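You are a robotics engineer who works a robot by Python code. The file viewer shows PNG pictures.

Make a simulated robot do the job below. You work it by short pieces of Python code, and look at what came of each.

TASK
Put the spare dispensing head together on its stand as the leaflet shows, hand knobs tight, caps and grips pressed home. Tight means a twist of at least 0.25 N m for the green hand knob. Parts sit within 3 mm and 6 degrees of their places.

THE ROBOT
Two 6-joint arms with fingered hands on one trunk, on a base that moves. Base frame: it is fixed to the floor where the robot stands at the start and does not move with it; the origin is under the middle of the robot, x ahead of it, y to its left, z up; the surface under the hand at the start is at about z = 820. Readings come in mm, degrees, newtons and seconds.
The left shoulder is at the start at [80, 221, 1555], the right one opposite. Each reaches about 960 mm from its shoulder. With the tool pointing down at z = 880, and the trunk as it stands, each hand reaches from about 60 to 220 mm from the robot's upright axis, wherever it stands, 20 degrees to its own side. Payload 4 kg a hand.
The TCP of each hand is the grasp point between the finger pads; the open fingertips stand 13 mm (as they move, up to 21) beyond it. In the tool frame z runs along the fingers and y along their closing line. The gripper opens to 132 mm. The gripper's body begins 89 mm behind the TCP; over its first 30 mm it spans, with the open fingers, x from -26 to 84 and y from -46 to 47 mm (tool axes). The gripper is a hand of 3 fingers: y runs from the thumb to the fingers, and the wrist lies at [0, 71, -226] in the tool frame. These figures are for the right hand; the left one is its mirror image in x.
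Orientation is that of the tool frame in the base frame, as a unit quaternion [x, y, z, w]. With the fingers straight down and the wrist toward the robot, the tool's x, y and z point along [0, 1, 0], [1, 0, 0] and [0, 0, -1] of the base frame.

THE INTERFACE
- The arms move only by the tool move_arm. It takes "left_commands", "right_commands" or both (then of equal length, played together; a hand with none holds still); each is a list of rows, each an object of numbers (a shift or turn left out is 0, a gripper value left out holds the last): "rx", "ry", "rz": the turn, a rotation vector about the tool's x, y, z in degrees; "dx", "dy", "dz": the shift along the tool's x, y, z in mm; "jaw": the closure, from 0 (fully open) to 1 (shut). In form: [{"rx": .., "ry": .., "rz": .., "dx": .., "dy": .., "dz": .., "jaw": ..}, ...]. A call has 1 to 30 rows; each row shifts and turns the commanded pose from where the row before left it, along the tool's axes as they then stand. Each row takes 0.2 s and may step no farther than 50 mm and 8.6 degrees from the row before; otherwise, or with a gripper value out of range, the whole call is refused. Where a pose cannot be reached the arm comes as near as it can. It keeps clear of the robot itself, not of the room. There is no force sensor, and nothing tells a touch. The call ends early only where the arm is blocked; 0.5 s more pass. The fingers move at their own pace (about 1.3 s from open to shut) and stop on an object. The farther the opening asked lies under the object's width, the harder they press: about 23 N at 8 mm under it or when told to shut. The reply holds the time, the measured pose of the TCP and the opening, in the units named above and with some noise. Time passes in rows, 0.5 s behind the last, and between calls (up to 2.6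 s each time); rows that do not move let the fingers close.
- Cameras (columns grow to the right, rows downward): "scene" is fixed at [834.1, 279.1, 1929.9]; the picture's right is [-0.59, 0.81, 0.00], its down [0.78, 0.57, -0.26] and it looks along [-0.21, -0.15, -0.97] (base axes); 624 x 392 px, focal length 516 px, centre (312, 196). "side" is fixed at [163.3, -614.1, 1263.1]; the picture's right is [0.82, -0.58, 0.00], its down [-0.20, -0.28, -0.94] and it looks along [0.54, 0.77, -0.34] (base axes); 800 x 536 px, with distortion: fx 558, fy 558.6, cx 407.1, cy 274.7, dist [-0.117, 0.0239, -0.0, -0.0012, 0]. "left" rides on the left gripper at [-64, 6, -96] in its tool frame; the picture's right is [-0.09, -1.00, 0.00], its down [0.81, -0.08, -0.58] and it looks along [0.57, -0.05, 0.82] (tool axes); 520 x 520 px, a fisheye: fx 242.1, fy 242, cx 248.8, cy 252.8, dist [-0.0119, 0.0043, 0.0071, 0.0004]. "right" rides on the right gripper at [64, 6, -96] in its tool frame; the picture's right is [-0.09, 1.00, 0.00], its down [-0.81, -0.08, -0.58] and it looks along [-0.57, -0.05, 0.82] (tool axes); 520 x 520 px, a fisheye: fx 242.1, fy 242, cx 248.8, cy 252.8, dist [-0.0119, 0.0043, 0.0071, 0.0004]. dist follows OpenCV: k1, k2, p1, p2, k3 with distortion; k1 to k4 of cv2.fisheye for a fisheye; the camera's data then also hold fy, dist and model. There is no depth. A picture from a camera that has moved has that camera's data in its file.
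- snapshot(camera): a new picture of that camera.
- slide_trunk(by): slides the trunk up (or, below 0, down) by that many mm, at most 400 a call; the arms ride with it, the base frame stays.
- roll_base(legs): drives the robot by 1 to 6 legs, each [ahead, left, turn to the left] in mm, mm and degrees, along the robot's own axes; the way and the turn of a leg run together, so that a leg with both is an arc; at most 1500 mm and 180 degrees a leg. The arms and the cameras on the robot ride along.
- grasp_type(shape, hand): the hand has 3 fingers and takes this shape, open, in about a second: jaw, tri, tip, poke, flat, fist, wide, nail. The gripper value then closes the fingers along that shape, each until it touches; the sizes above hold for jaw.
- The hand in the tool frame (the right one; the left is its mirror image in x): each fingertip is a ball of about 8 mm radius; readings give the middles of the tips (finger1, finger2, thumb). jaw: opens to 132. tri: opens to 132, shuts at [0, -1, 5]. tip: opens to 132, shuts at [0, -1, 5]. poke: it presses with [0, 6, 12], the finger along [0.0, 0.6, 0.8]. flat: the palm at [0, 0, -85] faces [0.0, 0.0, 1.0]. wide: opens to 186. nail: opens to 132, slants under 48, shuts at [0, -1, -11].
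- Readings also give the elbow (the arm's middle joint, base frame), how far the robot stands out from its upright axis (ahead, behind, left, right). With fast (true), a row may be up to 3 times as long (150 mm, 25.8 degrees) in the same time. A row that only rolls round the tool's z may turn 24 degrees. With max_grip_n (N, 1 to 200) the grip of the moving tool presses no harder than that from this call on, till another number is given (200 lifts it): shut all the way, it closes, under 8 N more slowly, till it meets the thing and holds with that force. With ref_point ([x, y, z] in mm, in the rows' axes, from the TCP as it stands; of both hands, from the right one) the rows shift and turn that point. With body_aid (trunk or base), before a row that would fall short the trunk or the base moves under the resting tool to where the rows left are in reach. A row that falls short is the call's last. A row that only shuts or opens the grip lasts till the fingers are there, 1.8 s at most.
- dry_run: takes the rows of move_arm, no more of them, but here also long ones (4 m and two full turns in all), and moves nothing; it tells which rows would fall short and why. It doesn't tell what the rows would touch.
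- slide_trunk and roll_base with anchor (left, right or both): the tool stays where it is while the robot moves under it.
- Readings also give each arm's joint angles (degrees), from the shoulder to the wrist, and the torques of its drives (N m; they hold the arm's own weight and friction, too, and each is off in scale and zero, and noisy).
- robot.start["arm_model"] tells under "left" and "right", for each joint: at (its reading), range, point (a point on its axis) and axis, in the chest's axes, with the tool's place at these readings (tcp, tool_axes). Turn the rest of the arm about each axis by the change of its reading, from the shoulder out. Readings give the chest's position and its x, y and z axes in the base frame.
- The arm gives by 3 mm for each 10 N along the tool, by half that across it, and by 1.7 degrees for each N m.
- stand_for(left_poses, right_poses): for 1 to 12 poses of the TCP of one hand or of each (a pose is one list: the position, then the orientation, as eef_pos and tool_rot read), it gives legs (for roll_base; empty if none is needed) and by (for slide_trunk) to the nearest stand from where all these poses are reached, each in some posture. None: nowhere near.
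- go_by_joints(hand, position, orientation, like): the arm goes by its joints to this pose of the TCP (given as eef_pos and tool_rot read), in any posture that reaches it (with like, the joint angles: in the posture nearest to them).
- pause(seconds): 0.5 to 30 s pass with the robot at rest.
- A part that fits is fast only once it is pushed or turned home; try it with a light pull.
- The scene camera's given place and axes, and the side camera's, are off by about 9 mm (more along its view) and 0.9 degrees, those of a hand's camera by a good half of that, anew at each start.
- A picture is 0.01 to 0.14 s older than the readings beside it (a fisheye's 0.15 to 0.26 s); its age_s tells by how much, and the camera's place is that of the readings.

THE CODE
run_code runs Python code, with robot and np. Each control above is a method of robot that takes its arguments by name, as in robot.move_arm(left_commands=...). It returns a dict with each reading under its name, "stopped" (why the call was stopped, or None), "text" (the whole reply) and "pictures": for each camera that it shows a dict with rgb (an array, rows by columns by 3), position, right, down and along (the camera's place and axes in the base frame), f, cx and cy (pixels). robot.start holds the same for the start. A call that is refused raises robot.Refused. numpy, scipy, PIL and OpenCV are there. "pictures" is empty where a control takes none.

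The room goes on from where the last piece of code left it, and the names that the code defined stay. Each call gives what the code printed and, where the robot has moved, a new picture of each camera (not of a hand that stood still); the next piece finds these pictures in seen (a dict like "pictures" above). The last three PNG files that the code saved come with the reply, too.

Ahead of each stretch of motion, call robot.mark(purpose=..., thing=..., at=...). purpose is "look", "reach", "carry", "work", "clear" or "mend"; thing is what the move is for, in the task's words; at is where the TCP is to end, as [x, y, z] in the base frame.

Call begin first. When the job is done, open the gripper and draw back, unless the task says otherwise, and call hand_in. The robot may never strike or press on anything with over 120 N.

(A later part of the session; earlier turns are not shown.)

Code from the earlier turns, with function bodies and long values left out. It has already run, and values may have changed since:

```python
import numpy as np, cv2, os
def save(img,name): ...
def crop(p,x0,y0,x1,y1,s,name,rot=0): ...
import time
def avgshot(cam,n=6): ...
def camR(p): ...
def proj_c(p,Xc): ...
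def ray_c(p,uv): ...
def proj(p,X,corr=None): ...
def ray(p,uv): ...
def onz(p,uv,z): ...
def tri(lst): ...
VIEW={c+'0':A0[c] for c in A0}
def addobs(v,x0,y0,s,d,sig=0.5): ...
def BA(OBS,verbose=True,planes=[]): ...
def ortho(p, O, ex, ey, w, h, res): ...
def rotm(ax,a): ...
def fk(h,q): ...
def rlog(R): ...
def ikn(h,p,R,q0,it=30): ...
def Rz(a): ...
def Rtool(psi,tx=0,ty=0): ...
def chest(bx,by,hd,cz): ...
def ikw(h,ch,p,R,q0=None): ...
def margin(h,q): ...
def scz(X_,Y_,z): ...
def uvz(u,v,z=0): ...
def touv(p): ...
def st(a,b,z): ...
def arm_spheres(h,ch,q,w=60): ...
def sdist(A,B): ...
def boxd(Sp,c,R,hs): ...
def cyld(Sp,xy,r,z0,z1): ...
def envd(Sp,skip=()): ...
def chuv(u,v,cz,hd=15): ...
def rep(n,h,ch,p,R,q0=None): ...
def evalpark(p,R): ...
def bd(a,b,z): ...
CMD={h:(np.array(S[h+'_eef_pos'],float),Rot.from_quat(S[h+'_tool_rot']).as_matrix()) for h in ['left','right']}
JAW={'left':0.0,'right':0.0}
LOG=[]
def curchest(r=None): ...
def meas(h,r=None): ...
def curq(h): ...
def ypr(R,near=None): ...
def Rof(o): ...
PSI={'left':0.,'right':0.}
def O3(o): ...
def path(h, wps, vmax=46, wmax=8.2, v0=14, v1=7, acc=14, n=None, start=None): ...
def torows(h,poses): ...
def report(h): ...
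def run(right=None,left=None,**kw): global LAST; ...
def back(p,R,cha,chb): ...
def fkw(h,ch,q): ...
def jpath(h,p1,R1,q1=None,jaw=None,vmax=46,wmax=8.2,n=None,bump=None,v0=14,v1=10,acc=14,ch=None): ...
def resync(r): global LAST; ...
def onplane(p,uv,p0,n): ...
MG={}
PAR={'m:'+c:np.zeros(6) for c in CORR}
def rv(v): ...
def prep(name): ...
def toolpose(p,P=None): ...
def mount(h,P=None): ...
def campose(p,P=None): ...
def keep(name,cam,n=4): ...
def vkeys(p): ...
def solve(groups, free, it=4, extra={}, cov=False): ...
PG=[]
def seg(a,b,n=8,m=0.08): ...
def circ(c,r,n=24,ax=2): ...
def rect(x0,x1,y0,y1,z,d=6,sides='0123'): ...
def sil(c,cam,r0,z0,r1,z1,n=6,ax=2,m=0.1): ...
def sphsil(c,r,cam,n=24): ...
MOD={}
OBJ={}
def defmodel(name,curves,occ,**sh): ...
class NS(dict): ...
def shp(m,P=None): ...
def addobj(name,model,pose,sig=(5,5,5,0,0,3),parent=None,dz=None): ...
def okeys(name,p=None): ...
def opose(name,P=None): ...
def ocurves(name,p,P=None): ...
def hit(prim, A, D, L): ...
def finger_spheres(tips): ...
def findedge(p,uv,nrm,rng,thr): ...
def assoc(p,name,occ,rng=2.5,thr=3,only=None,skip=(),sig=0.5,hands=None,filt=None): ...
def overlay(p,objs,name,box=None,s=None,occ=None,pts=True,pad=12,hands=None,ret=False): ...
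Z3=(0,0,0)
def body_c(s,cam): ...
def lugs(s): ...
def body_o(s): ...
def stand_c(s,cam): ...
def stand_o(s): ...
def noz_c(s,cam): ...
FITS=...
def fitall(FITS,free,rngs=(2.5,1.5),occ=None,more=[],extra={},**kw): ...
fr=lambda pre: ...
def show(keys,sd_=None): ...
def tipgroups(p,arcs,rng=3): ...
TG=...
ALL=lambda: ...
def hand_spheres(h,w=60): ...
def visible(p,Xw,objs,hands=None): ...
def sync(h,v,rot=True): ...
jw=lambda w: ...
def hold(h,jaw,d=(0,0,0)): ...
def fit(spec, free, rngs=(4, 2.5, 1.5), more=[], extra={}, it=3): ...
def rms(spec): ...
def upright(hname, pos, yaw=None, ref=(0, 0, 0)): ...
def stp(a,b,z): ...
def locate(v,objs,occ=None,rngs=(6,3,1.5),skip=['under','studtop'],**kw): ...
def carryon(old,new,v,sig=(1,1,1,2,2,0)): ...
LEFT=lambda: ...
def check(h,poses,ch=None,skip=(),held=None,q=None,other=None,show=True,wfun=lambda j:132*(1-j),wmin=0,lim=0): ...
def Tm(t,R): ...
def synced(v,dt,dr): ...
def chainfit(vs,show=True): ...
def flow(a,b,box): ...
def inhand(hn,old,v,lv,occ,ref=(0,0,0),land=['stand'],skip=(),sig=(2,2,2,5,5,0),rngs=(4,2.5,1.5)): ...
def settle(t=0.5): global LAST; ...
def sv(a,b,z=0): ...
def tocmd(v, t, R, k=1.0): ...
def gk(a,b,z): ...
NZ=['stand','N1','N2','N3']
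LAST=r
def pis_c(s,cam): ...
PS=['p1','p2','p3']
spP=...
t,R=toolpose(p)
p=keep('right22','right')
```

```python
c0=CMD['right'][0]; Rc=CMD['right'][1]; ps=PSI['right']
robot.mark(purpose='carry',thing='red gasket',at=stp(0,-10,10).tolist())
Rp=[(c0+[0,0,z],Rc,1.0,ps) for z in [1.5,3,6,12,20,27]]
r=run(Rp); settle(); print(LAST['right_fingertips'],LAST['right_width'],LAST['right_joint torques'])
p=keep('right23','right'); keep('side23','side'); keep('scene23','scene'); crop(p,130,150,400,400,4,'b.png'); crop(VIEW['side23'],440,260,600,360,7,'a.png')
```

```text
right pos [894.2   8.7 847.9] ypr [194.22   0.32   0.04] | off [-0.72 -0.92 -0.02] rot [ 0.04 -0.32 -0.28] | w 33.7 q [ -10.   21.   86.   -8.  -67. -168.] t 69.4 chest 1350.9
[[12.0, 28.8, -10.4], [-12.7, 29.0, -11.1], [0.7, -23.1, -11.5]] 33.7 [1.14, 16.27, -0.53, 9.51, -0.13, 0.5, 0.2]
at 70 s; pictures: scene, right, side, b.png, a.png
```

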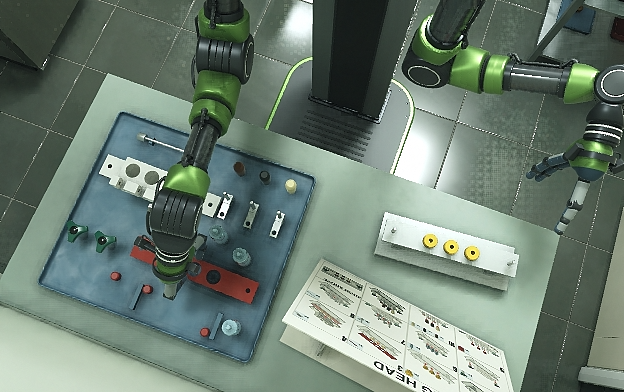

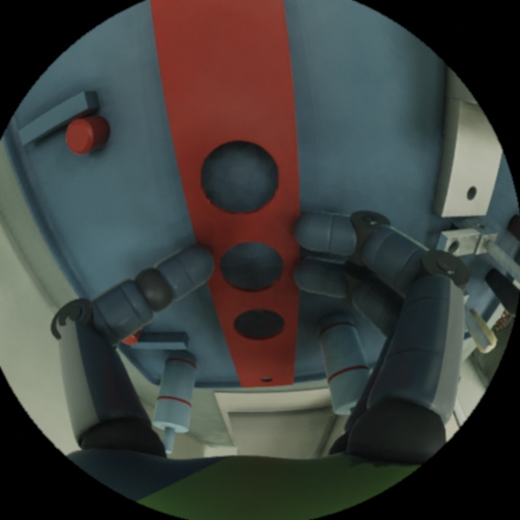

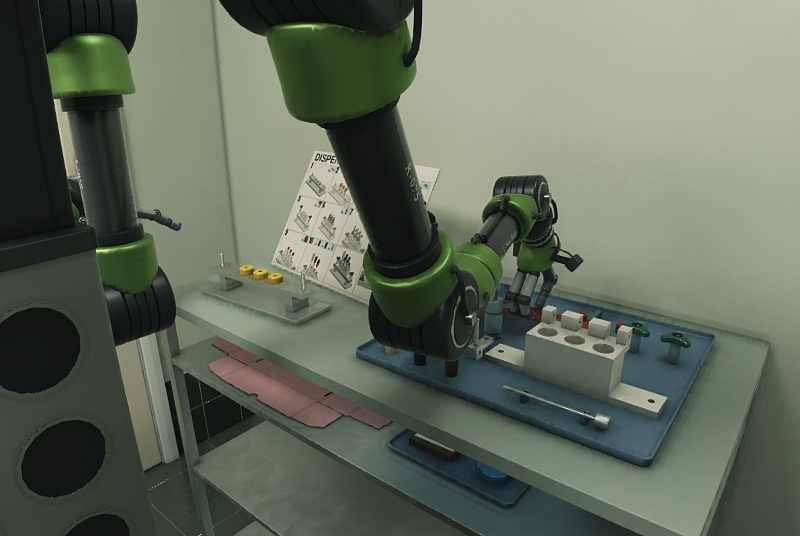

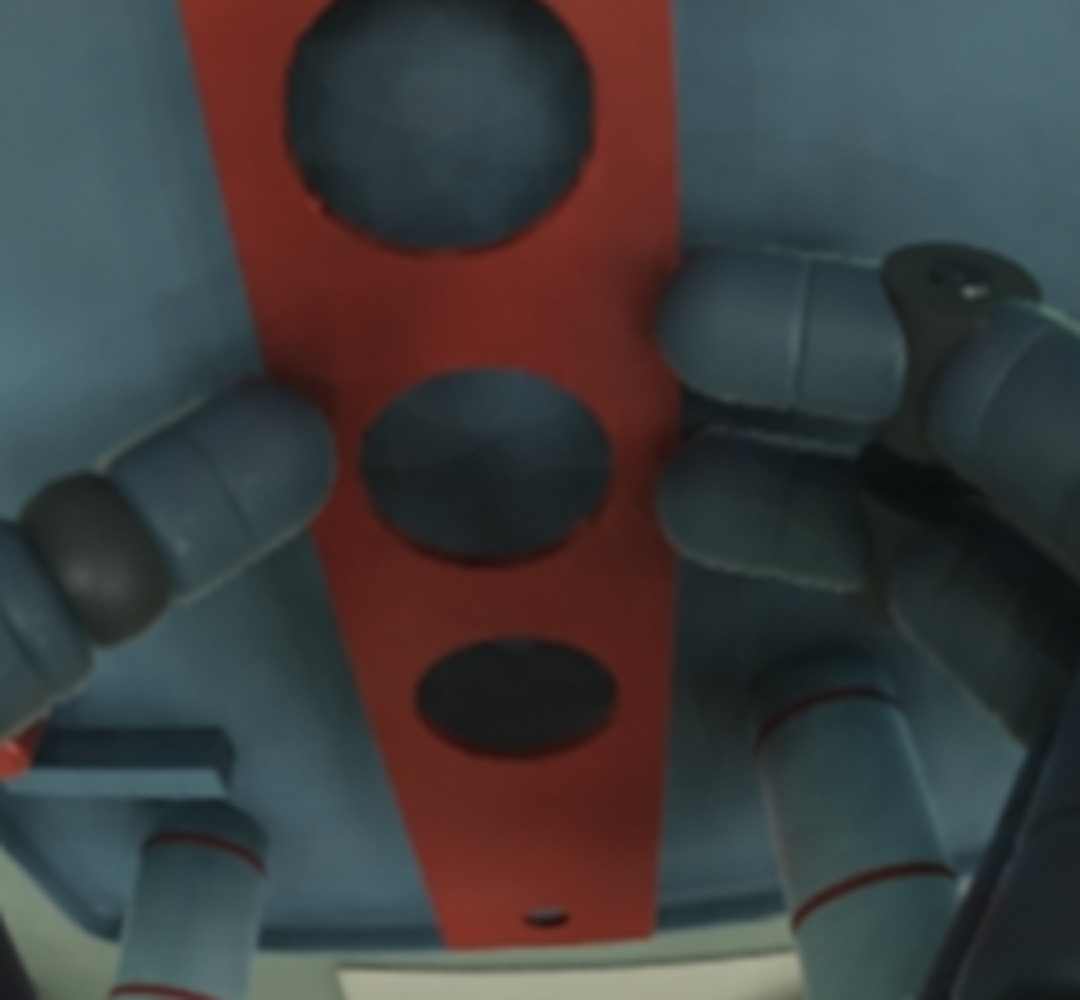

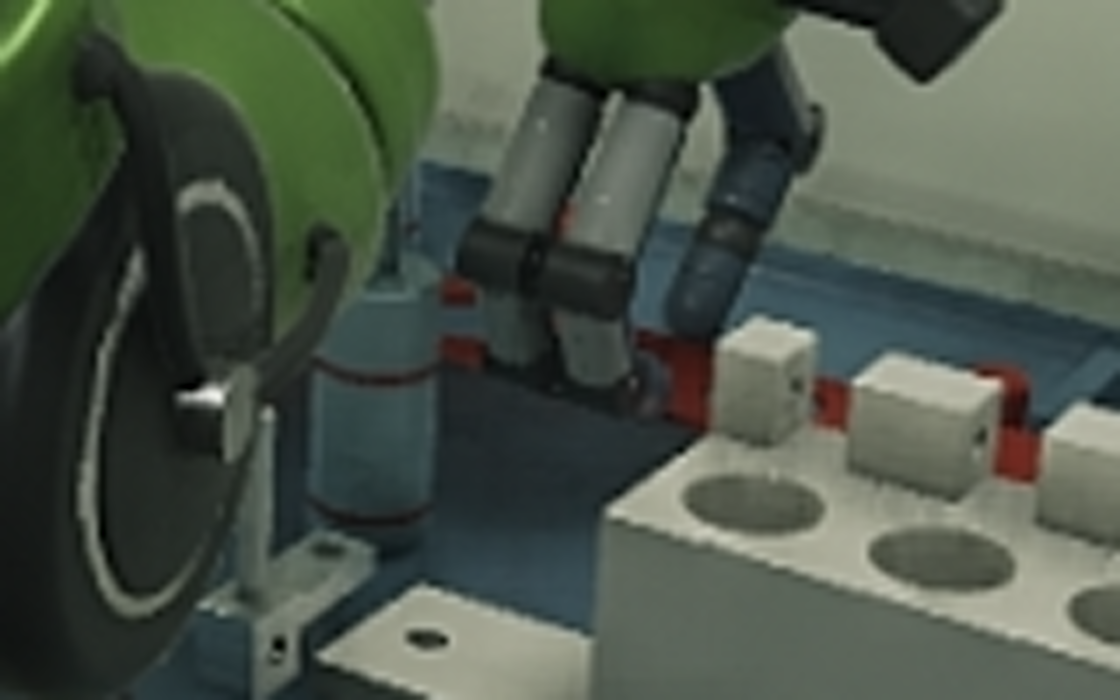

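```python
def silz(pts,nrm,cam,t):
    v=cam[:2]-pts[:,:2]; c=(v*nrm).sum(1)/np.maximum(np.linalg.norm(v,axis=1),8); pts=pts.copy(); pts[:,2]=t*(1-np.clip(.5+c*4,0,1)); return pts
def gas_c(s,cam):
    e=rect(-s.hw,s.hw,-s.hl,s.hl,0,(6,30)); n=[(0,-1),(1,0),(0,1),(-1,0)]
    def hole(c,r,k): q=circ(c,r,k); return silz(q,(np.array(c)-q)[:,:2]/r,cam,s.t)
    return dict(top=[silz(a,np.array(b,float)[None],cam,s.t) for a,b in zip(e,n)],big=[hole((0,b*s.bp,0),s.R,24) for b in (-1,0,1)],small=[hole((0,b*s.sp,0),s.r,12) for b in (-1,1)])
def gas_o(s): return [('b',-s.hw,-s.R*.8,-s.hl,s.hl,0,s.t),('b',s.R*.8,s.hw,-s.hl,s.hl,0,s.t)]+[('b',-s.hw,s.hw,a,b,0,s.t) for a,b in [(-s.sp+5,-s.bp-s.R),(-s.bp+s.R,-s.R),(s.R,s.bp-s.R),(s.bp+s.R,s.sp-5),(s.sp+5,s.hl),(-s.hl,-s.sp-5)]]
defmodel('gasket',gas_c,lambda s:[],hw=23.1,hl=138.5,t=(2.5,1),bp=44,R=15.1,sp=122.1,r=4.7)
spG=[(v,'gasket',dict(occ=PS)) for v in['right13','right16','right17','right18','right20']]
BASE=[(v,o,dict(occ=os_+PS)) for v,os_ in FITS+[('right4',['body','gasket'])] for o in os_]
spS=[(v,o,dict(occ=oc,skip=['under','studtop'])) for v,oc in [('right11',['stand','N1','h2c']),('right12',['stand','N1','h2d']),('right14',['stand','N1','N2','h3']),('right15b',NZ),('left17',NZ)] for o in oc]
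spX=[('right13','nA',{}),('right16','body',{}),('right17','body',{}),('left11','stand',dict(occ=['stand','N1','h2c'],hands=[VIEW['left11'],VIEW['right11']])),('left11','N1',{})]
t0=time.time(); G,sd_=fit(BASE+spG+spS+spX+spP,ALL(),(1.5,1.5),more=PG+TG); print(time.time()-t0)
show(fr(['m:','s:','tr'])+['o:stand','o:body','o:gasket','o:N1','o:N2','o:N3','o:p1','o:p2','o:p3'],sd_); rms(spG)
for v in ['right11','right12','right13','right14','right15b','right16','right17','right18','right20']:
    t,R=toolpose(VIEW[v]); print(v,t-VIEW[v]['cmd'][0],np.degrees(rlog(R@VIEW[v]['cmd'][1].T)))
addobj('hg','gasket',[1.5,-10,2,0,0,0],(2,2,2,3,3,2),'right23'); G,sd_=fit([('right23','hg',{})],['o:hg']); show(['o:hg'],sd_)
overlay(VIEW['right23'],['hg'],'a.png',box=[140,0,330,400])
```

```text
16.123227834701538
m:scene [-0.96 11.92 -4.88 -0.41  0.14  0.02] [1.21 1.53 0.82 0.08 0.06 0.04]
m:side [ 4.51 -0.02  5.97 -0.05  0.15  0.46] [0.99 0.81 0.81 0.04 0.06 0.03]
m:left [ 1.45  0.03 -3.86  0.07 -0.02 -0.13] [0.62 0.65 0.63 0.08 0.08 0.08]
m:right [ 1.3   0.74  4.41  0.42 -0.12  0.59] [0.23 0.17 0.37 0.04 0.04 0.05]
tray [824.9] [0.43]
s:body {'hw': 24.07, 'hl': 67.93, 'H': 69.66, 'fl': 138.1, 'fh': 11.71, 'sp': 121.87, 'fr': 4.41, 'bp': 44.01, 'br': 15.35, 'a0': 25.86, 'a1': 45.85, 'LH': 91.77, 'g': 8.57, 'll': 68.04, 'pa': 35.96, 'pz': 81.02, 'pr': 3.55}
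s:stand {'hw': 23.92, 'hl': 139.36, 'bw': 47.71, 'bl': 144.1, 'bz': 45.99, 'bp': 43.9, 'r': 10.58, 'sp': 122.28, 'sr': 3.52, 'sh': 29.95, 'th': 9.76}
s:gasket {'hw': 22.97, 'hl': 138.0, 't': 2.48, 'bp': 43.97, 'R': 15.3, 'sp': 122.12, 'r': 4.75}
s:noz {'H': 28.14, 'hr': 4.09, 'ch': 1.97, 'R': 14.57, 'h': 16.17, 'r': 8.68}
s:pis {'H': 72.88, 'ch': 1.0, 'R': 15.05, 'z1': 9.0, 'z2': 46.0, 'r': 4.39, 'L': 94.29, 'cb': 1.59}
o:stand [544.85 424.26 874.82   0.     0.    19.82] [0.37 0.35 0.43 0.06]
o:body [ 792.77 -162.99    0.      0.      0.     14.76] [0.31 0.31 0.05]
o:gasket [892.51  19.55   0.     0.     0.    14.82] [0.29 0.28 0.05]
o:N1 [  0.67  43.52 -15.92   0.     0.     0.  ] [0.06 0.14 0.18]
o:N2 [  0.54   0.12 -15.99   0.     0.     0.  ] [0.07 0.17 0.21]
o:N3 [ -0.32 -43.99 -16.07   0.     0.     0.  ] [0.08 0.17 0.24]
o:p1 [804.04  18.17   0.     0.     0.     0.  ] [0.27 0.27]
o:p2 [812.83  86.71   0.     0.     0.     0.  ] [0.27 0.26]
o:p3 [936.27 157.37   0.     0.     0.     0.  ] [0.32 0.32]
{('right13', 'gasket'): (65, 0.6), ('right16', 'gasket'): (168, 0.26), ('right17', 'gasket'): (166, 0.32), ('right18', 'gasket'): (143, 0.27), ('right20', 'gasket'): (146, 0.31)}
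right11 [ 0.74 -0.38  0.52] [-0.25  0.   -0.15]
right12 [ 1.07 -0.2   0.28] [-0.24 -0.01 -0.17]
right13 [ 0.2  -0.63  0.35] [-0.2  -0.19  0.1 ]
right14 [ 0.39 -0.75 -0.15] [-0.31  0.07 -0.12]
right15b [ 0.28 -0.03  0.95] [ 0.27 -0.01 -0.21]
right16 [ 0.07 -0.84  1.41] [0.   0.08 0.18]
right17 [ 0.36 -1.13  0.58] [ 0.01 -0.04 -0.11]
right18 [ 0.22 -0.5   0.06] [ 0.12 -0.33 -0.23]
right20 [ 0.53 -0.08  0.97] [ 0.1  -0.3  -0.25]
o:hg [  1.23 -10.85   0.74   0.16  -1.42   0.45] [0.04 0.08 0.11 0.07 0.45 0.03]
a.png right23 box [140, 0, 330, 400] s 2
at 70 s; pictures: a.png
```

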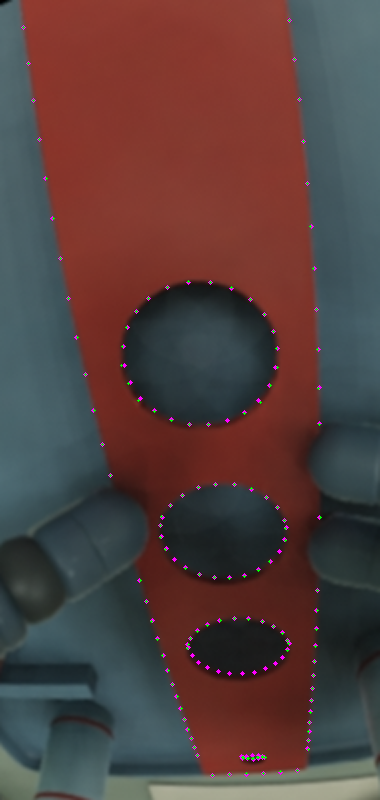

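```python
SPSI=PAR['o:stand'][5]
HG=np.array([[x,y,-2,4] for x in np.linspace(-149,127,24) for y in(-19,21)])
t1,R1=upright('hg',stp(0,0,35),SPSI+180); o1=ypr(R1,200); t1=t1-[.4,-.4,.4]; c0=CMD['right'][0]; print(t1,o1)
Rp=path('right',[(c0+[1,0,45],193.3),(c0+[-6,0,92],191.5),([790,45,955],192),([660,200,950],197),([580,350,940],199),(t1+[2,-5,12],o1),(t1,o1)],vmax=36,acc=8,v0=8,v1=4)
check('right',Rp,held=HG,other=LEFT(),wmin=60,skip=['table'],lim=-2)
for k in ['p1','p2','p3','p1s','p2s','p3s','leaflet','studR','studL']:
    print(k,min(envd(np.c_[HG[:,:3]@R.T+p_,HG[:,3]])[k] for p_,R,_,_ in Rp).round(1),end='; ')
print(min(sdist(np.c_[HG[:,:3]@R.T+p_,HG[:,3]],LEFT()) for p_,R,_,_ in Rp))
print(robot.dry_run(right_commands=torows('right',Rp))['text'])
```

```text
[549.23 414.84 908.68] [199.37   1.42  -0.17]
right 23 rows; ik err 0.0 margin (3.8, 'row', 0, 'J', 5) dq 7 qend [ -64.   44.   57.  -36.  -79. -120.] [('p1', (8.9, 0)), ('studL', (12.6, 22)), ('studR', (13.0, 22)), ('p1s', (18.8, 0)), ('nozM', (19.0, 22))]
p1 46.5; p2 21.6; p3 35.6; p1s 32.1; p2s 29.0; p3s 45.7; leaflet 27.1; studR 13.0; studL 12.6; 72.262609591745
every row is in reach
right fingertips at the last pose, as now bent (base frame): [[527.0, 394.0, 920.0], [518.0, 416.0, 920.0], [571.0, 422.0, 922.0]]
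at 70 s; pictures: scene, side
```

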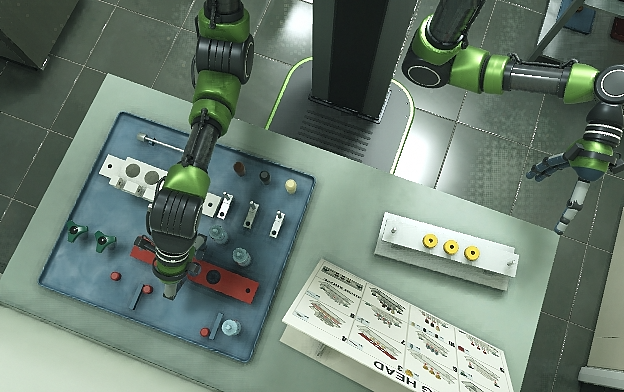

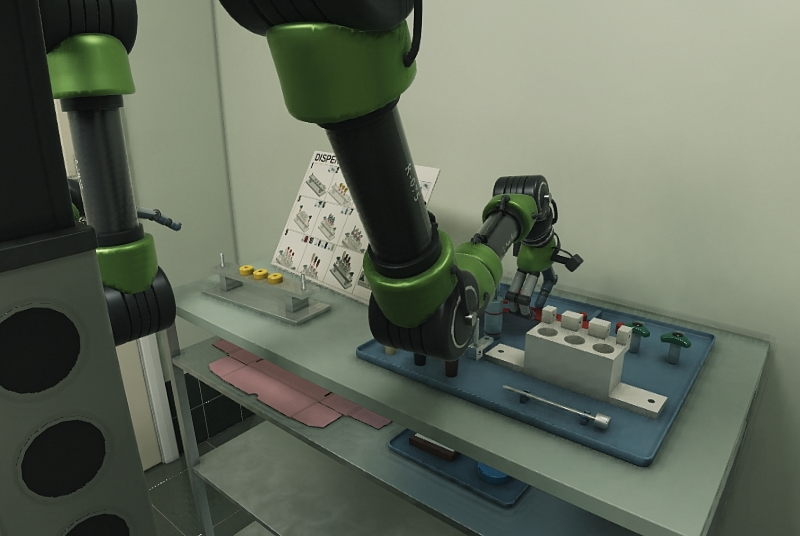

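```python
r=run(Rp); settle(); print(LAST['right_fingertips'])
p=keep('right24','right'); pl=keep('left24','left'); keep('scene24','scene'); keep('side24','side')
MOD['gasket']=(gas_c,gas_o,MOD['gasket'][2])
addobj('tmp','gasket',PAR['o:hg'],(1,1,1,1,1,0),'right24')
overlay(p,NZ+['tmp'],'a.png',box=[140,0,350,420],pts=False)
overlay(pl,NZ+['tmp'],'b.png',box=[220,170,360,340],hands=[pl,p],pts=False)
```

```text
right pos [549.8 414.9 909. ] ypr [199.63   1.59  -0.14] | off [0.57 0.06 0.32] rot [ 0.02 -0.17  0.26] | w 33.6 q [ -65.   43.   58.  -36.  -80. -120.] t 75.2 chest 1350.4
[[12.0, 28.8, -10.4], [-12.7, 29.0, -11.1], [0.7, -23.1, -11.5]]
a.png right24 box [140, 0, 350, 420] s 2
b.png left24 box [220, 170, 360, 340] s 6
at 76 s; pictures: scene, right, side, a.png, b.png
```

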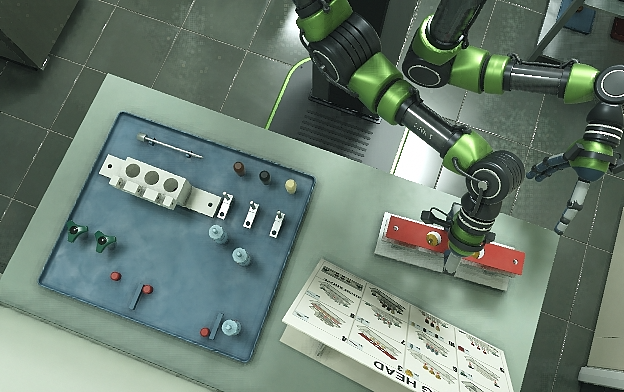

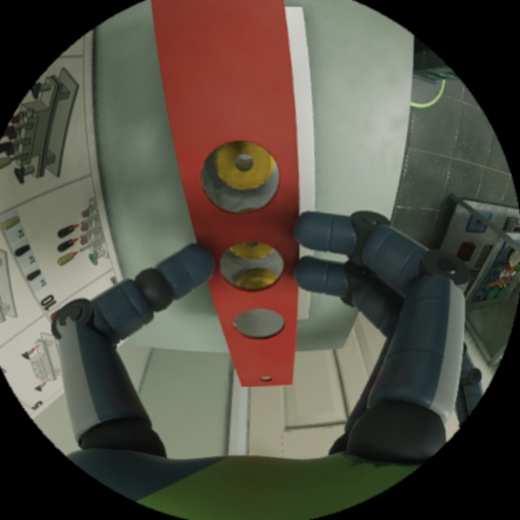

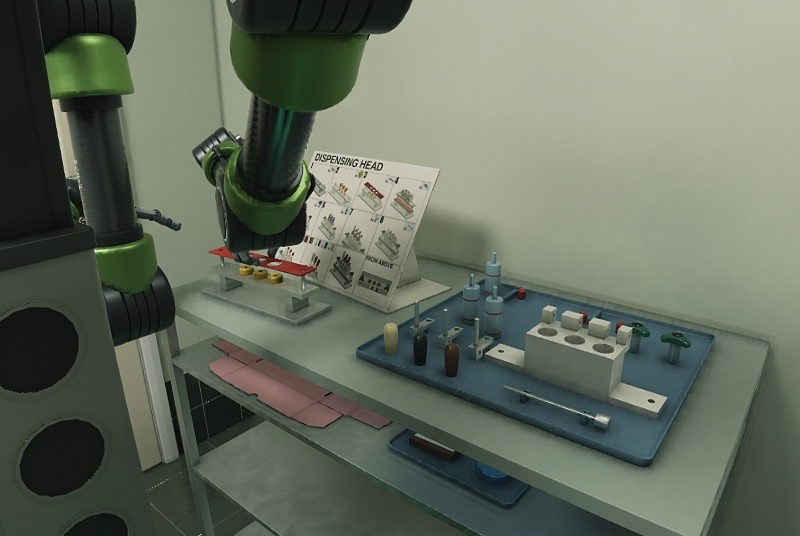

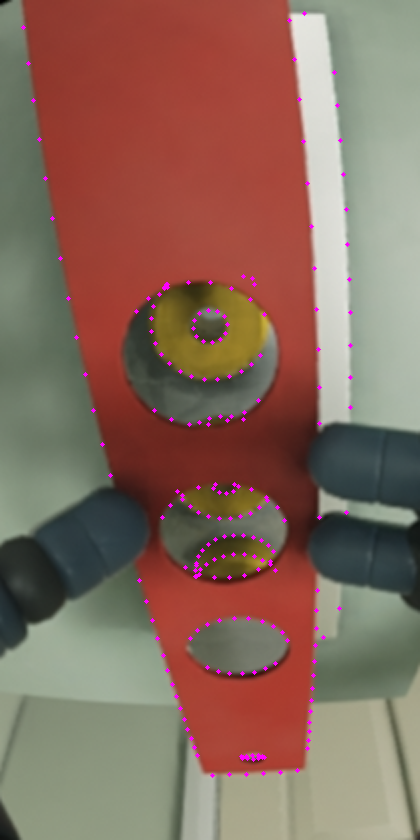

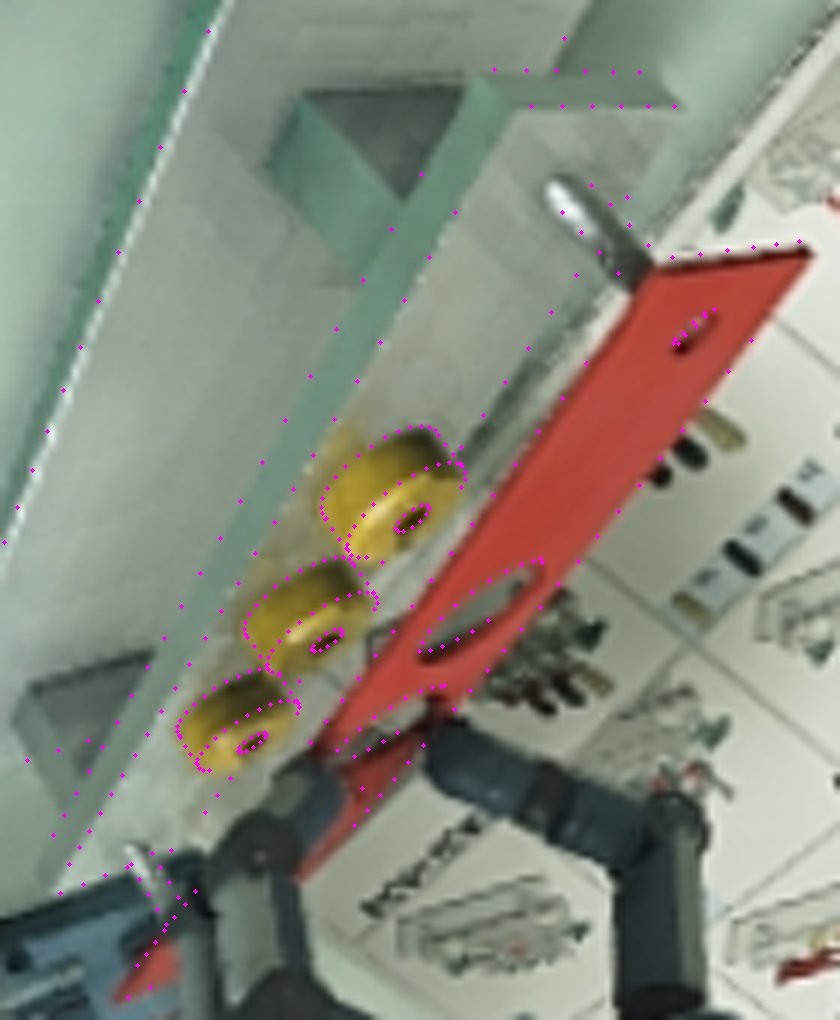

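```python
def joint(hn,old,n,land,occ,cams=('right','left'),refs={},sig=(2,2,2,3,3,2),rngs=(3,2,1.5,1.2),skip=(),lskip=('under','studtop'),pose=None,model=None,kw={}):
    # one fit of the hand poses and the held thing against the known assembly
    v='right'+n; p=VIEW[v]; addobj(hn,model or OBJ[old]['model'],PAR['o:'+old].copy() if pose is None else pose,sig,v); occ=list(occ)+[hn]; sp=[]; free=['o:'+hn]; ex={}
    for c in cams:
        hands=[p] if c!='left' else [VIEW['left'+n],p]
        if c in MG:
            free.append('v:'+c+n); ex['v:'+c+n]=(np.zeros(6),np.array([1.5,1.5,1.5,.15,.15,.15]))
            sp+=[(c+n,o,dict(occ=occ,hands=hands,skip=lskip)) for o in land]
        sp.append((c+n,hn,dict(occ=occ,hands=hands,skip=skip,**kw.get(c,{}))))
    G,sd_=fit(sp,free,rngs,extra=ex); show(['o:'+hn],sd_); rms(sp); t,R=toolpose(p)
    print(v,'-cmd',t-p['cmd'][0],np.degrees(rlog(R@p['cmd'][1].T)))
    t,R=opose(hn); ts,Rs=opose('stand'); Rr=Rs.T@R; print(hn,'tilt',np.degrees(Rr[:2,2]),'yaw %.2f'%np.degrees(np.arctan2(Rr[1,0],Rr[0,0])),{k:Rs.T@(t+R@np.array(x,float)-ts) for k,x in {'origin':Z3,**refs}.items()})
    return sp
GR={'L':(0,-122.1,0),'R':(0,122.1,0)}
p=VIEW['right24']; pl=VIEW['left24']
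sp24=joint('hg2','hg','24',NZ,NZ,cams=('right',),refs=GR)
sp24=joint('hg2','hg','24',NZ,NZ,refs=GR)
sp24=joint('hg2','hg','24',NZ,NZ,cams=('right','left','scene','side'),refs=GR,kw={'scene':dict(filt=lambda X_,uv,t:(uv[:,0]<440)|(uv[:,0]>495)),'side':dict(filt=lambda X_,uv,t:(uv[:,0]<232)|(uv[:,0]>280))})
overlay(VIEW['scene24'],['stand','hg2'],'a.png',hands=[p]); overlay(pl,NZ+['hg2'],'b.png',box=[260,180,360,290],hands=[pl,p]); overlay(VIEW['side24'],['stand','hg2'],'c.png',hands=[p])
```

```text
o:hg2 [  1.17 -11.     0.33   0.25  -1.3    0.32] [0.04 0.08 0.11 0.06 0.43 0.03]
{('right24', 'stand'): (14, 0.34), ('right24', 'N1'): (21, 0.31), ('right24', 'N2'): (17, 0.38), ('right24', 'N3'): (23, 0.58), ('right24', 'hg2'): (116, 0.28)}
right24 -cmd [0.61 0.13 0.25] [-0.06 -0.2   0.15]
hg2 tilt [-0.29  0.21] yaw -179.99 {'origin': array([ 0.42,  0.57, 34.41]), 'L': array([  0.4 , 122.67,  33.96]), 'R': array([   0.45, -121.53,   34.85])}
o:hg2 [  1.17 -10.96   0.38   0.24  -1.49   0.32] [0.04 0.08 0.1  0.06 0.26 0.03]
{('right24', 'stand'): (13, 0.33), ('right24', 'N1'): (21, 0.35), ('right24', 'N2'): (18, 0.45), ('right24', 'N3'): (22, 0.51), ('right24', 'hg2'): (116, 0.28), ('left24', 'stand'): (92, 0.31), ('left24', 'N1'): (52, 0.23), ('left24', 'N2'): (47, 0.29), ('left24', 'N3'): (45, 0.39), ('left24', 'hg2'): (77, 0.38)}
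right24 -cmd [ 0.76 -0.17  0.7 ] [ 0.04 -0.16  0.18]
hg2 tilt [-0.1   0.09] yaw -179.96 {'origin': array([ 0.45,  0.2 , 34.93]), 'L': array([  0.36, 122.3 ,  34.74]), 'R': array([   0.54, -121.9 ,   35.13])}
o:hg2 [  1.17 -10.96   0.37   0.26  -1.34   0.31] [0.04 0.07 0.09 0.06 0.24 0.03]
{('right24', 'stand'): (14, 0.38), ('right24', 'N1'): (21, 0.35), ('right24', 'N2'): (18, 0.44), ('right24', 'N3'): (22, 0.52), ('right24', 'hg2'): (116, 0.28), ('left24', 'stand'): (92, 0.31), ('left24', 'N1'): (52, 0.23), ('left24', 'N2'): (47, 0.3), ('left24', 'N3'): (45, 0.39), ('left24', 'hg2'): (79, 0.41), ('scene24', 'hg2'): (77, 0.3), ('side24', 'hg2'): (59, 0.4)}
right24 -cmd [ 0.76 -0.14  0.74] [-0.04 -0.21  0.15]
hg2 tilt [-0.28  0.2 ] yaw -179.99 {'origin': array([ 0.47,  0.23, 34.95]), 'L': array([  0.46, 122.33,  34.51]), 'R': array([   0.49, -121.87,   35.38])}
a.png scene24 box [363, 202, 537, 300] s 6
b.png left24 box [260, 180, 360, 290] s 10
c.png side24 box [192, 234, 340, 332] s 7
at 76 s; pictures: a.png, b.png, c.png
```

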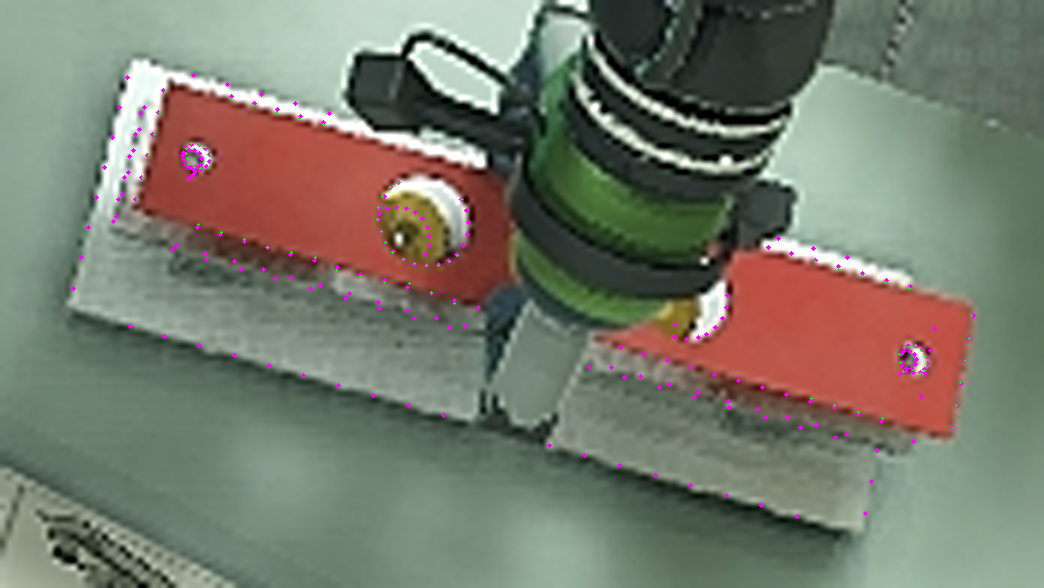

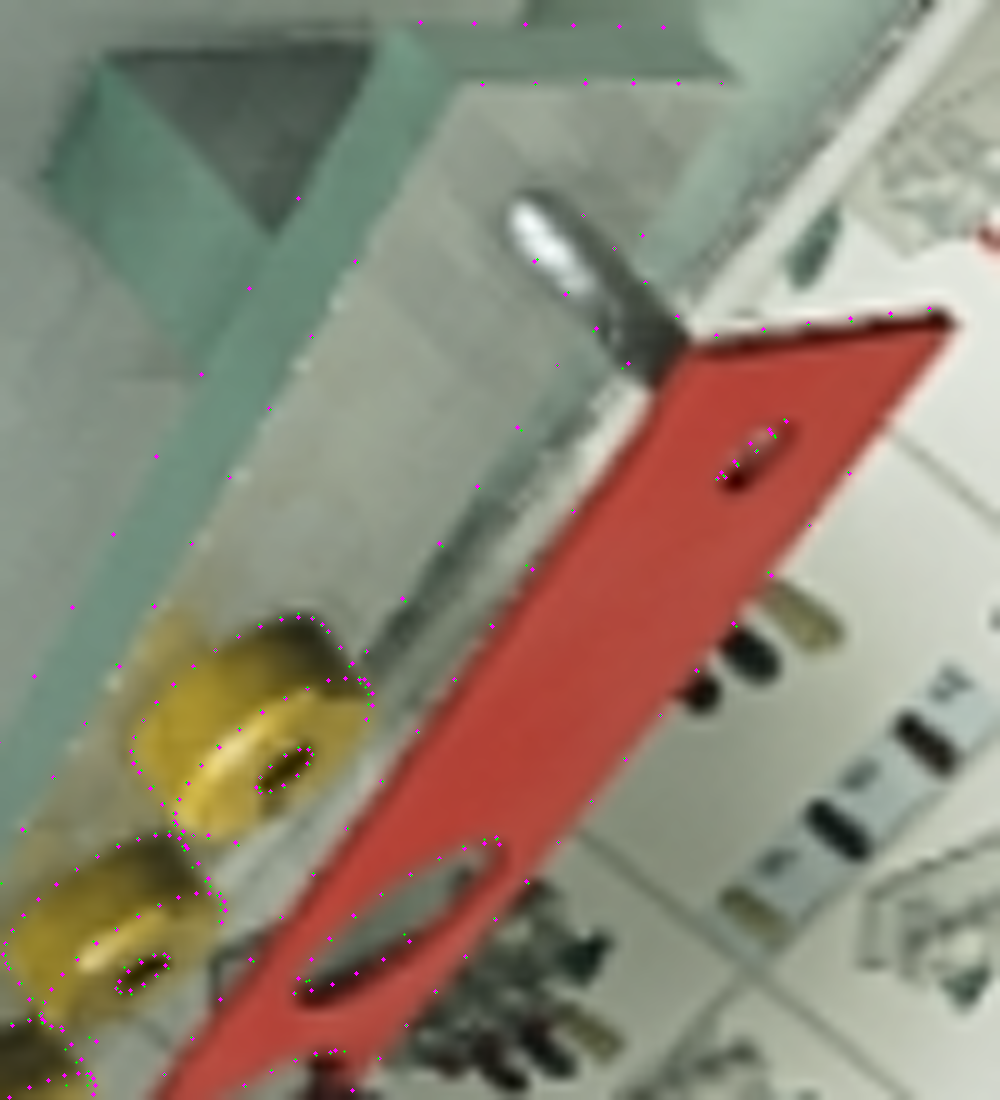

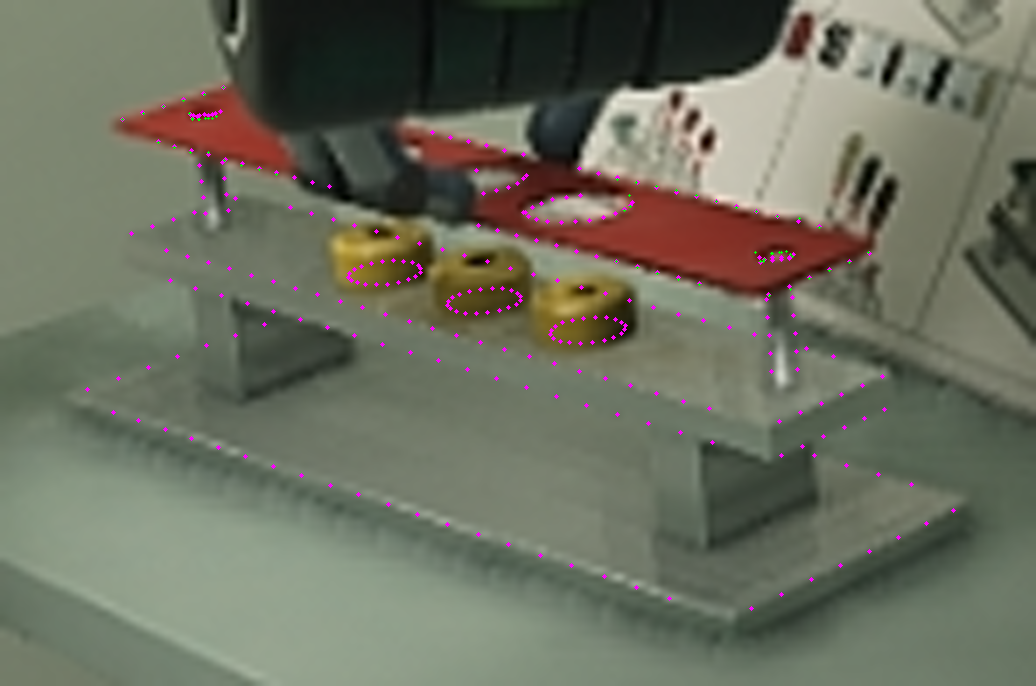

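```python
c0=CMD['right'][0]+sv(-.4,-.2)
Rp=[(c0+[0,0,z],CMD['right'][1],1.0,PSI['right']) for z in [-1.5,-3.5,-5.5,-7.5,-9.5]]
r=run(Rp); settle()
p=keep('right25','right'); pl=keep('left25','left')
sp25=joint('hg3','hg2','25',NZ,NZ,refs=GR)
```

```text
right pos [550.2 413.7 900.7] ypr [199.63   1.59  -0.14] | off [ 1.28 -0.81  1.52] rot [ 0.02 -0.17  0.26] | w 33.6 q [ -65.   43.   57.  -36.  -79. -119.] t 77.1 chest 1350.4
o:hg3 [  1.15 -10.9    0.39   0.28  -1.61   0.31] [0.04 0.08 0.1  0.06 0.27 0.03]
{('right25', 'stand'): (15, 0.28), ('right25', 'N1'): (21, 0.49), ('right25', 'N2'): (19, 0.44), ('right25', 'N3'): (18, 0.47), ('right25', 'hg3'): (110, 0.29), ('left25', 'stand'): (82, 0.29), ('left25', 'N1'): (38, 0.28), ('left25', 'N2'): (37, 0.44), ('left25', 'N3'): (35, 0.33), ('left25', 'hg3'): (84, 0.37)}
right25 -cmd [0.69 0.06 0.87] [-0.01 -0.25  0.14]
hg3 tilt [-0.04  0.21] yaw 179.99 {'origin': array([ 0.1 ,  0.18, 25.59]), 'L': array([  0.12, 122.28,  25.15]), 'R': array([   0.08, -121.92,   26.04])}
at 78 s; pictures: scene, right, side
```

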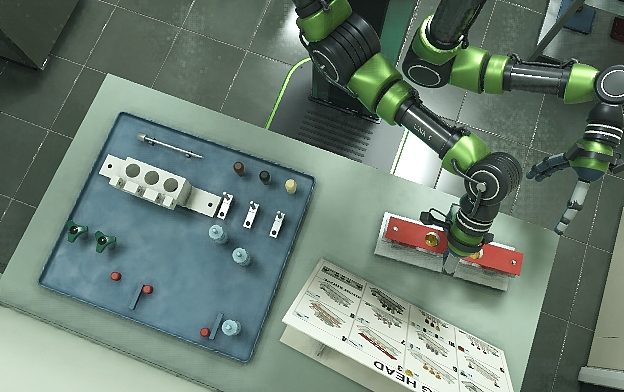

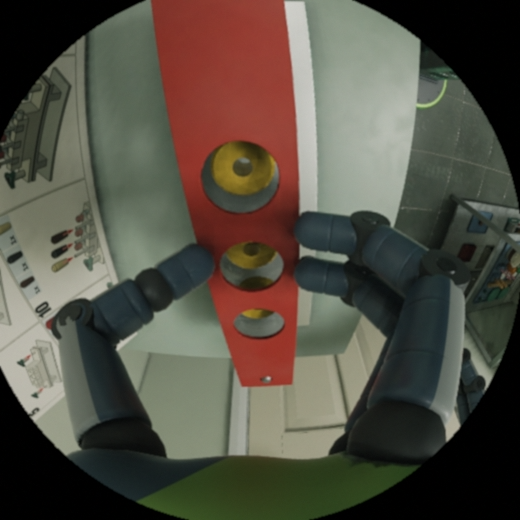

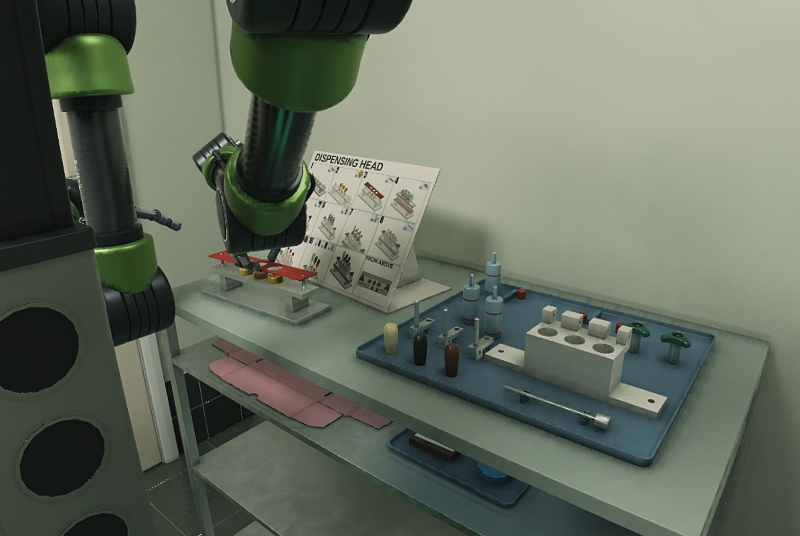

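```python
c0=CMD['right'][0]
Rp=[(c0+sv(.1,-.1)+[0,0,z],CMD['right'][1],1.0,PSI['right']) for z in [-4,-9,-12,-15,-18,-21,-23]]
r=run(Rp); settle(); print(LAST['right_fingertips'],LAST['right_joint torques'])
p=keep('right26','right'); pl=keep('left26','left')
sp26=joint('hg4','hg3','26',NZ,NZ,refs=GR)
overlay(pl,NZ+['hg4'],'b.png',box=[230,170,350,320],hands=[pl,p])
```

```text
right pos [548.9 414.2 875.9] ypr [199.54   1.59  -0.14] | off [-0.15 -0.25 -0.28] rot [ 0.02 -0.16  0.17] | w 33.6 q [ -65.   43.   54.  -37.  -76. -117.] t 79.3 chest 1350.4
[[12.0, 28.8, -10.4], [-12.7, 29.0, -11.1], [0.7, -23.1, -11.5]] [1.67, 21.24, -0.16, 9.2, -0.48, 0.27, 0.21]
o:hg4 [  1.26 -10.47   0.68   0.24  -1.69   0.32] [0.04 0.09 0.1  0.07 0.32 0.03]
{('right26', 'stand'): (48, 0.37), ('right26', 'N1'): (38, 0.46), ('right26', 'N2'): (42, 0.49), ('right26', 'N3'): (47, 0.54), ('right26', 'hg4'): (89, 0.34), ('left26', 'stand'): (60, 0.35), ('left26', 'N1'): (39, 0.28), ('left26', 'N2'): (30, 0.34), ('left26', 'N3'): (12, 0.5), ('left26', 'hg4'): (65, 0.43)}
right26 -cmd [1.04 0.12 0.08] [-0.09 -0.21  0.1 ]
hg4 tilt [0.1  0.24] yaw 179.97 {'origin': array([ 0.43, -0.41,  2.08]), 'L': array([  0.49, 121.69,   1.57]), 'R': array([   0.36, -122.5 ,    2.59])}
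b.png left26 box [230, 170, 350, 320] s 7
at 80 s; pictures: scene, right, side, b.png
```

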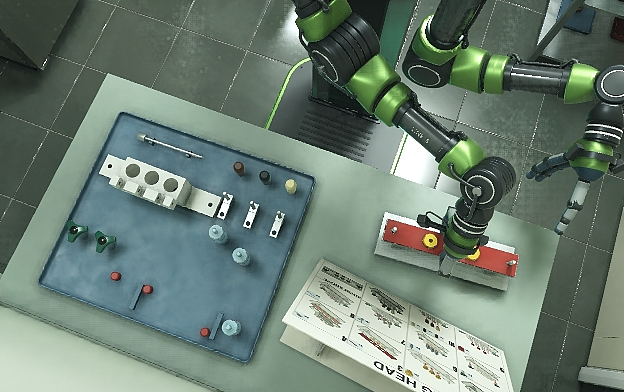

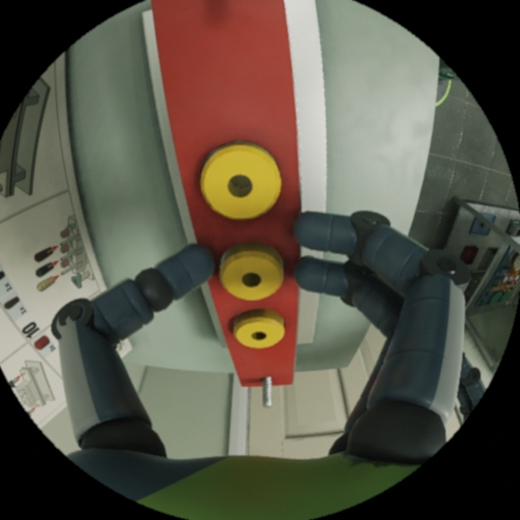

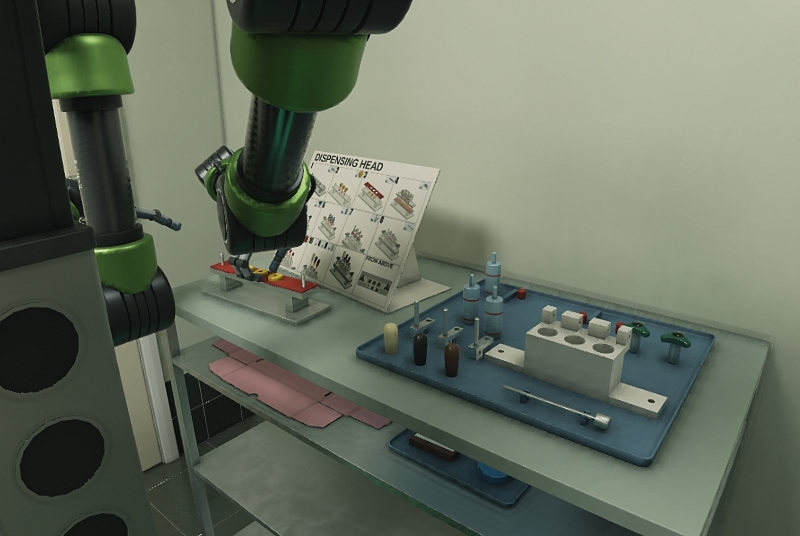

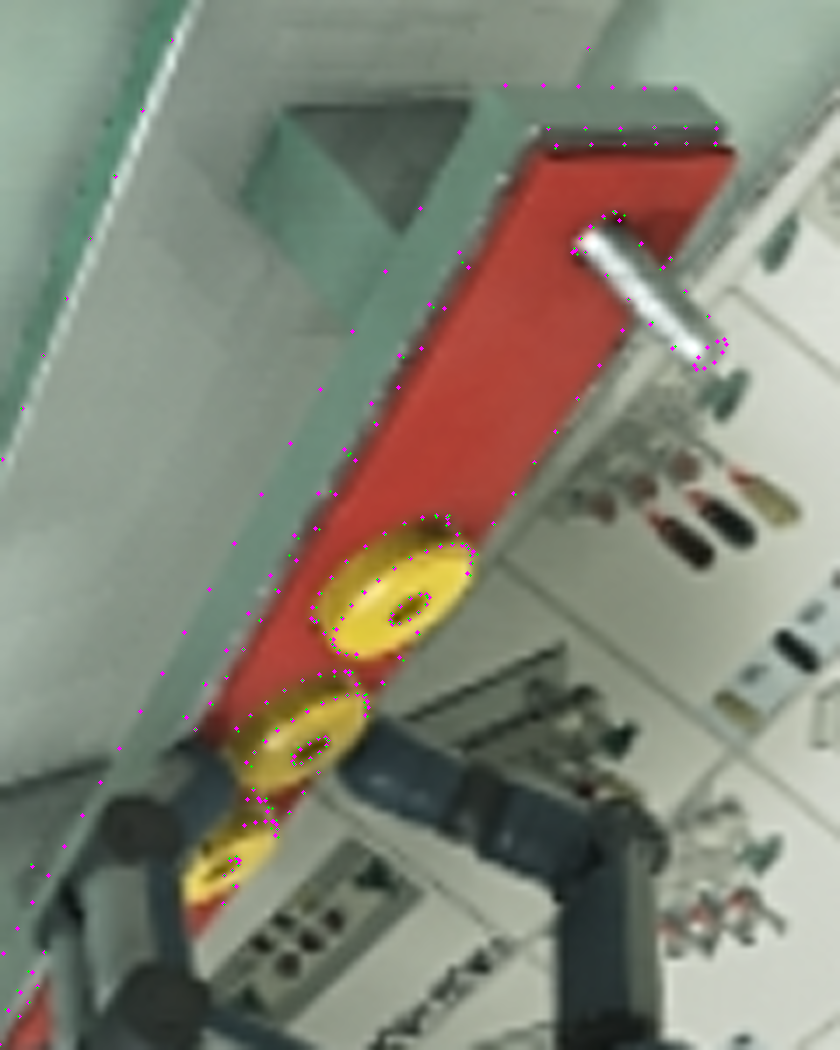

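```python
robot.mark(purpose='clear',thing='red gasket',at=(CMD['right'][0]+[0,0,200]).tolist())
r=run(hold('right',jw(47))); print(LAST['right_fingertips']); p=keep('right27','right'); pl=keep('left27','left')
addobj('G','gasket',[0,0,0,0,0,0],(1,1,2,1,1,.5),'stand'); NZG=NZ+['G']
locate('right27',NZ,NZG); locate('left27',NZ,NZG,hands=[pl,p])
G,sd_=fit([('right27','G',dict(occ=NZG)),('left27','G',dict(occ=NZG,hands=[pl,p]))],['o:G'],(2.5,1.5)); show(['o:G'],sd_)
def bo(a,b,z): t,R=opose('body'); return t+R@np.array([a,b,z])
BPSI=PAR['o:body'][5]; base=LAST['robot x, y, heading']; print(touv(np.array([base[0],base[1],0])))
def chat(dv,cz): c,R=curchest(); return (np.r_[(c+Rz(base[2])@[0,dv,0])[:2],cz],R)
for dv in [0,160]:
  for cz in [1540,1580]:
    for tx in [-12,-16]:
        rep('dv%d cz%d tx%d pick'%(dv,cz,tx),'right',chat(dv,cz),bo(10,0,74),Rof([BPSI,tx,0]))
        rep('      lift','right',chat(dv,cz),bo(10,0,134),Rof([BPSI,tx,0]))
    rep('   place','right',chat(dv,cz),stp(-10,0,77),Rof([SPSI+180,-14,0]))
    rep('   left','left',chat(dv,cz),*CMD['left'],curq('left'))
crop(VIEW['side2'],590,310,650,370,14,'a.png')
```

```text
right pos [548.9 414.1 875.9] ypr [199.63   1.59  -0.14] | off [-0.15 -0.35 -0.28] rot [ 0.02 -0.17  0.26] | w 46.9 q [ -65.   43.   54.  -37.  -76. -117.] t 81.0 chest 1350.4
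[[12.0, 31.6, -10.1], [-12.2, 31.9, -10.9], [-0.2, -32.8, -10.9]]
right27 tool [550.05 414.65 876.28] [199.47   1.64   0.05] -cmd [1.   0.2  0.11] [-0.14 -0.28  0.1 ] adj [ 0.59  0.01  0.27 -0.14 -0.07 -0.11] sd [0.03 0.06 0.08]
{('right27', 'stand'): (81, 0.46), ('right27', 'N1'): (41, 0.6), ('right27', 'N2'): (54, 0.52), ('right27', 'N3'): (53, 0.57)}
left27 tool [367.84 522.61 935.44] [209.88  32.1   18.35] -cmd [-0.06 -0.24 -3.82] [ 0.08  0.04 -0.04] adj [ 0.73  0.3  -0.5   0.06 -0.01  0.  ] sd [0.39 0.3  0.38]
{('left27', 'stand'): (57, 0.47), ('left27', 'N1'): (42, 0.32), ('left27', 'N2'): (37, 0.38), ('left27', 'N3'): (18, 0.77)}
o:G [ 0.35 -0.3   0.05  0.13  0.46 -0.08] [0.04 0.1  0.09 0.07 0.3  0.04]
[214.5  -98.57   0.  ]
dv0 cz1540 tx-12 pick [   6.   14.   74.   -3. -116.   -6.] err 0.0 margin -1
      lift [   6.   13.   85.   -3. -126.   -7.] err 0.0 margin -11
dv0 cz1540 tx-16 pick [   6.   11.   78.   -2. -113.   -6.] err 0.0 margin 2
      lift [   6.   11.   88.   -3. -123.   -7.] err 0.0 margin -8
   place [ -61.   60.    5.  -25.  -52. -111.] err 41.0 margin 3
   left [ 87. -11.  94.  75. -81. 103.] err 0.0 margin 20
dv0 cz1580 tx-12 pick [   6.   15.   65.   -3. -108.   -6.] err 0.0 margin 7
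      lift [   6.   13.   78.   -3. -119.   -6.] err 0.0 margin -4
dv0 cz1580 tx-16 pick [   6.   12.   69.   -2. -105.   -6.] err 0.0 margin 10
      lift [   6.   11.   81.   -2. -116.   -6.] err 0.0 margin -1
   place [ -61.   57.    5.  -25.  -49. -111.] err 61.4 margin 3
   left [ 87.  -9.  85.  76. -79.  96.] err 0.0 margin 20
dv160 cz1540 tx-12 pick [  24.   22.   63.  -12. -110.  -25.] err 0.0 margin 5
      lift [  24.   20.   75.  -13. -120.  -28.] err 0.0 margin -5
dv160 cz1540 tx-16 pick [  25.   19.   67.  -10. -108.  -26.] err 0.0 margin 7
      lift [  25.   18.   78.  -11. -118.  -28.] err 0.0 margin -3
   place [ -52.   24.   68.  -20.  -75. -130.] err 0.0 margin 40
   left [ 84. -35. 109.  77. -76.  96.] err 0.0 margin 23
dv160 cz1580 tx-12 pick [  24.   24.   52.  -11. -102.  -24.] err 0.0 margin 13
      lift [  24.   21.   67.  -12. -113.  -26.] err 0.0 margin 2
dv160 cz1580 tx-16 pick [  25.   21.   57.  -10. -100.  -24.] err 0.0 margin 15
      lift [  25.   18.   71.  -10. -111.  -26.] err 0.0 margin 4
   place [ -52.   25.   59.  -20.  -68. -127.] err 0.0 margin 45
   left [ 84. -32. 101.  78. -75.  90.] err 0.0 margin 23
at 81 s; pictures: scene, right, side, a.png
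```

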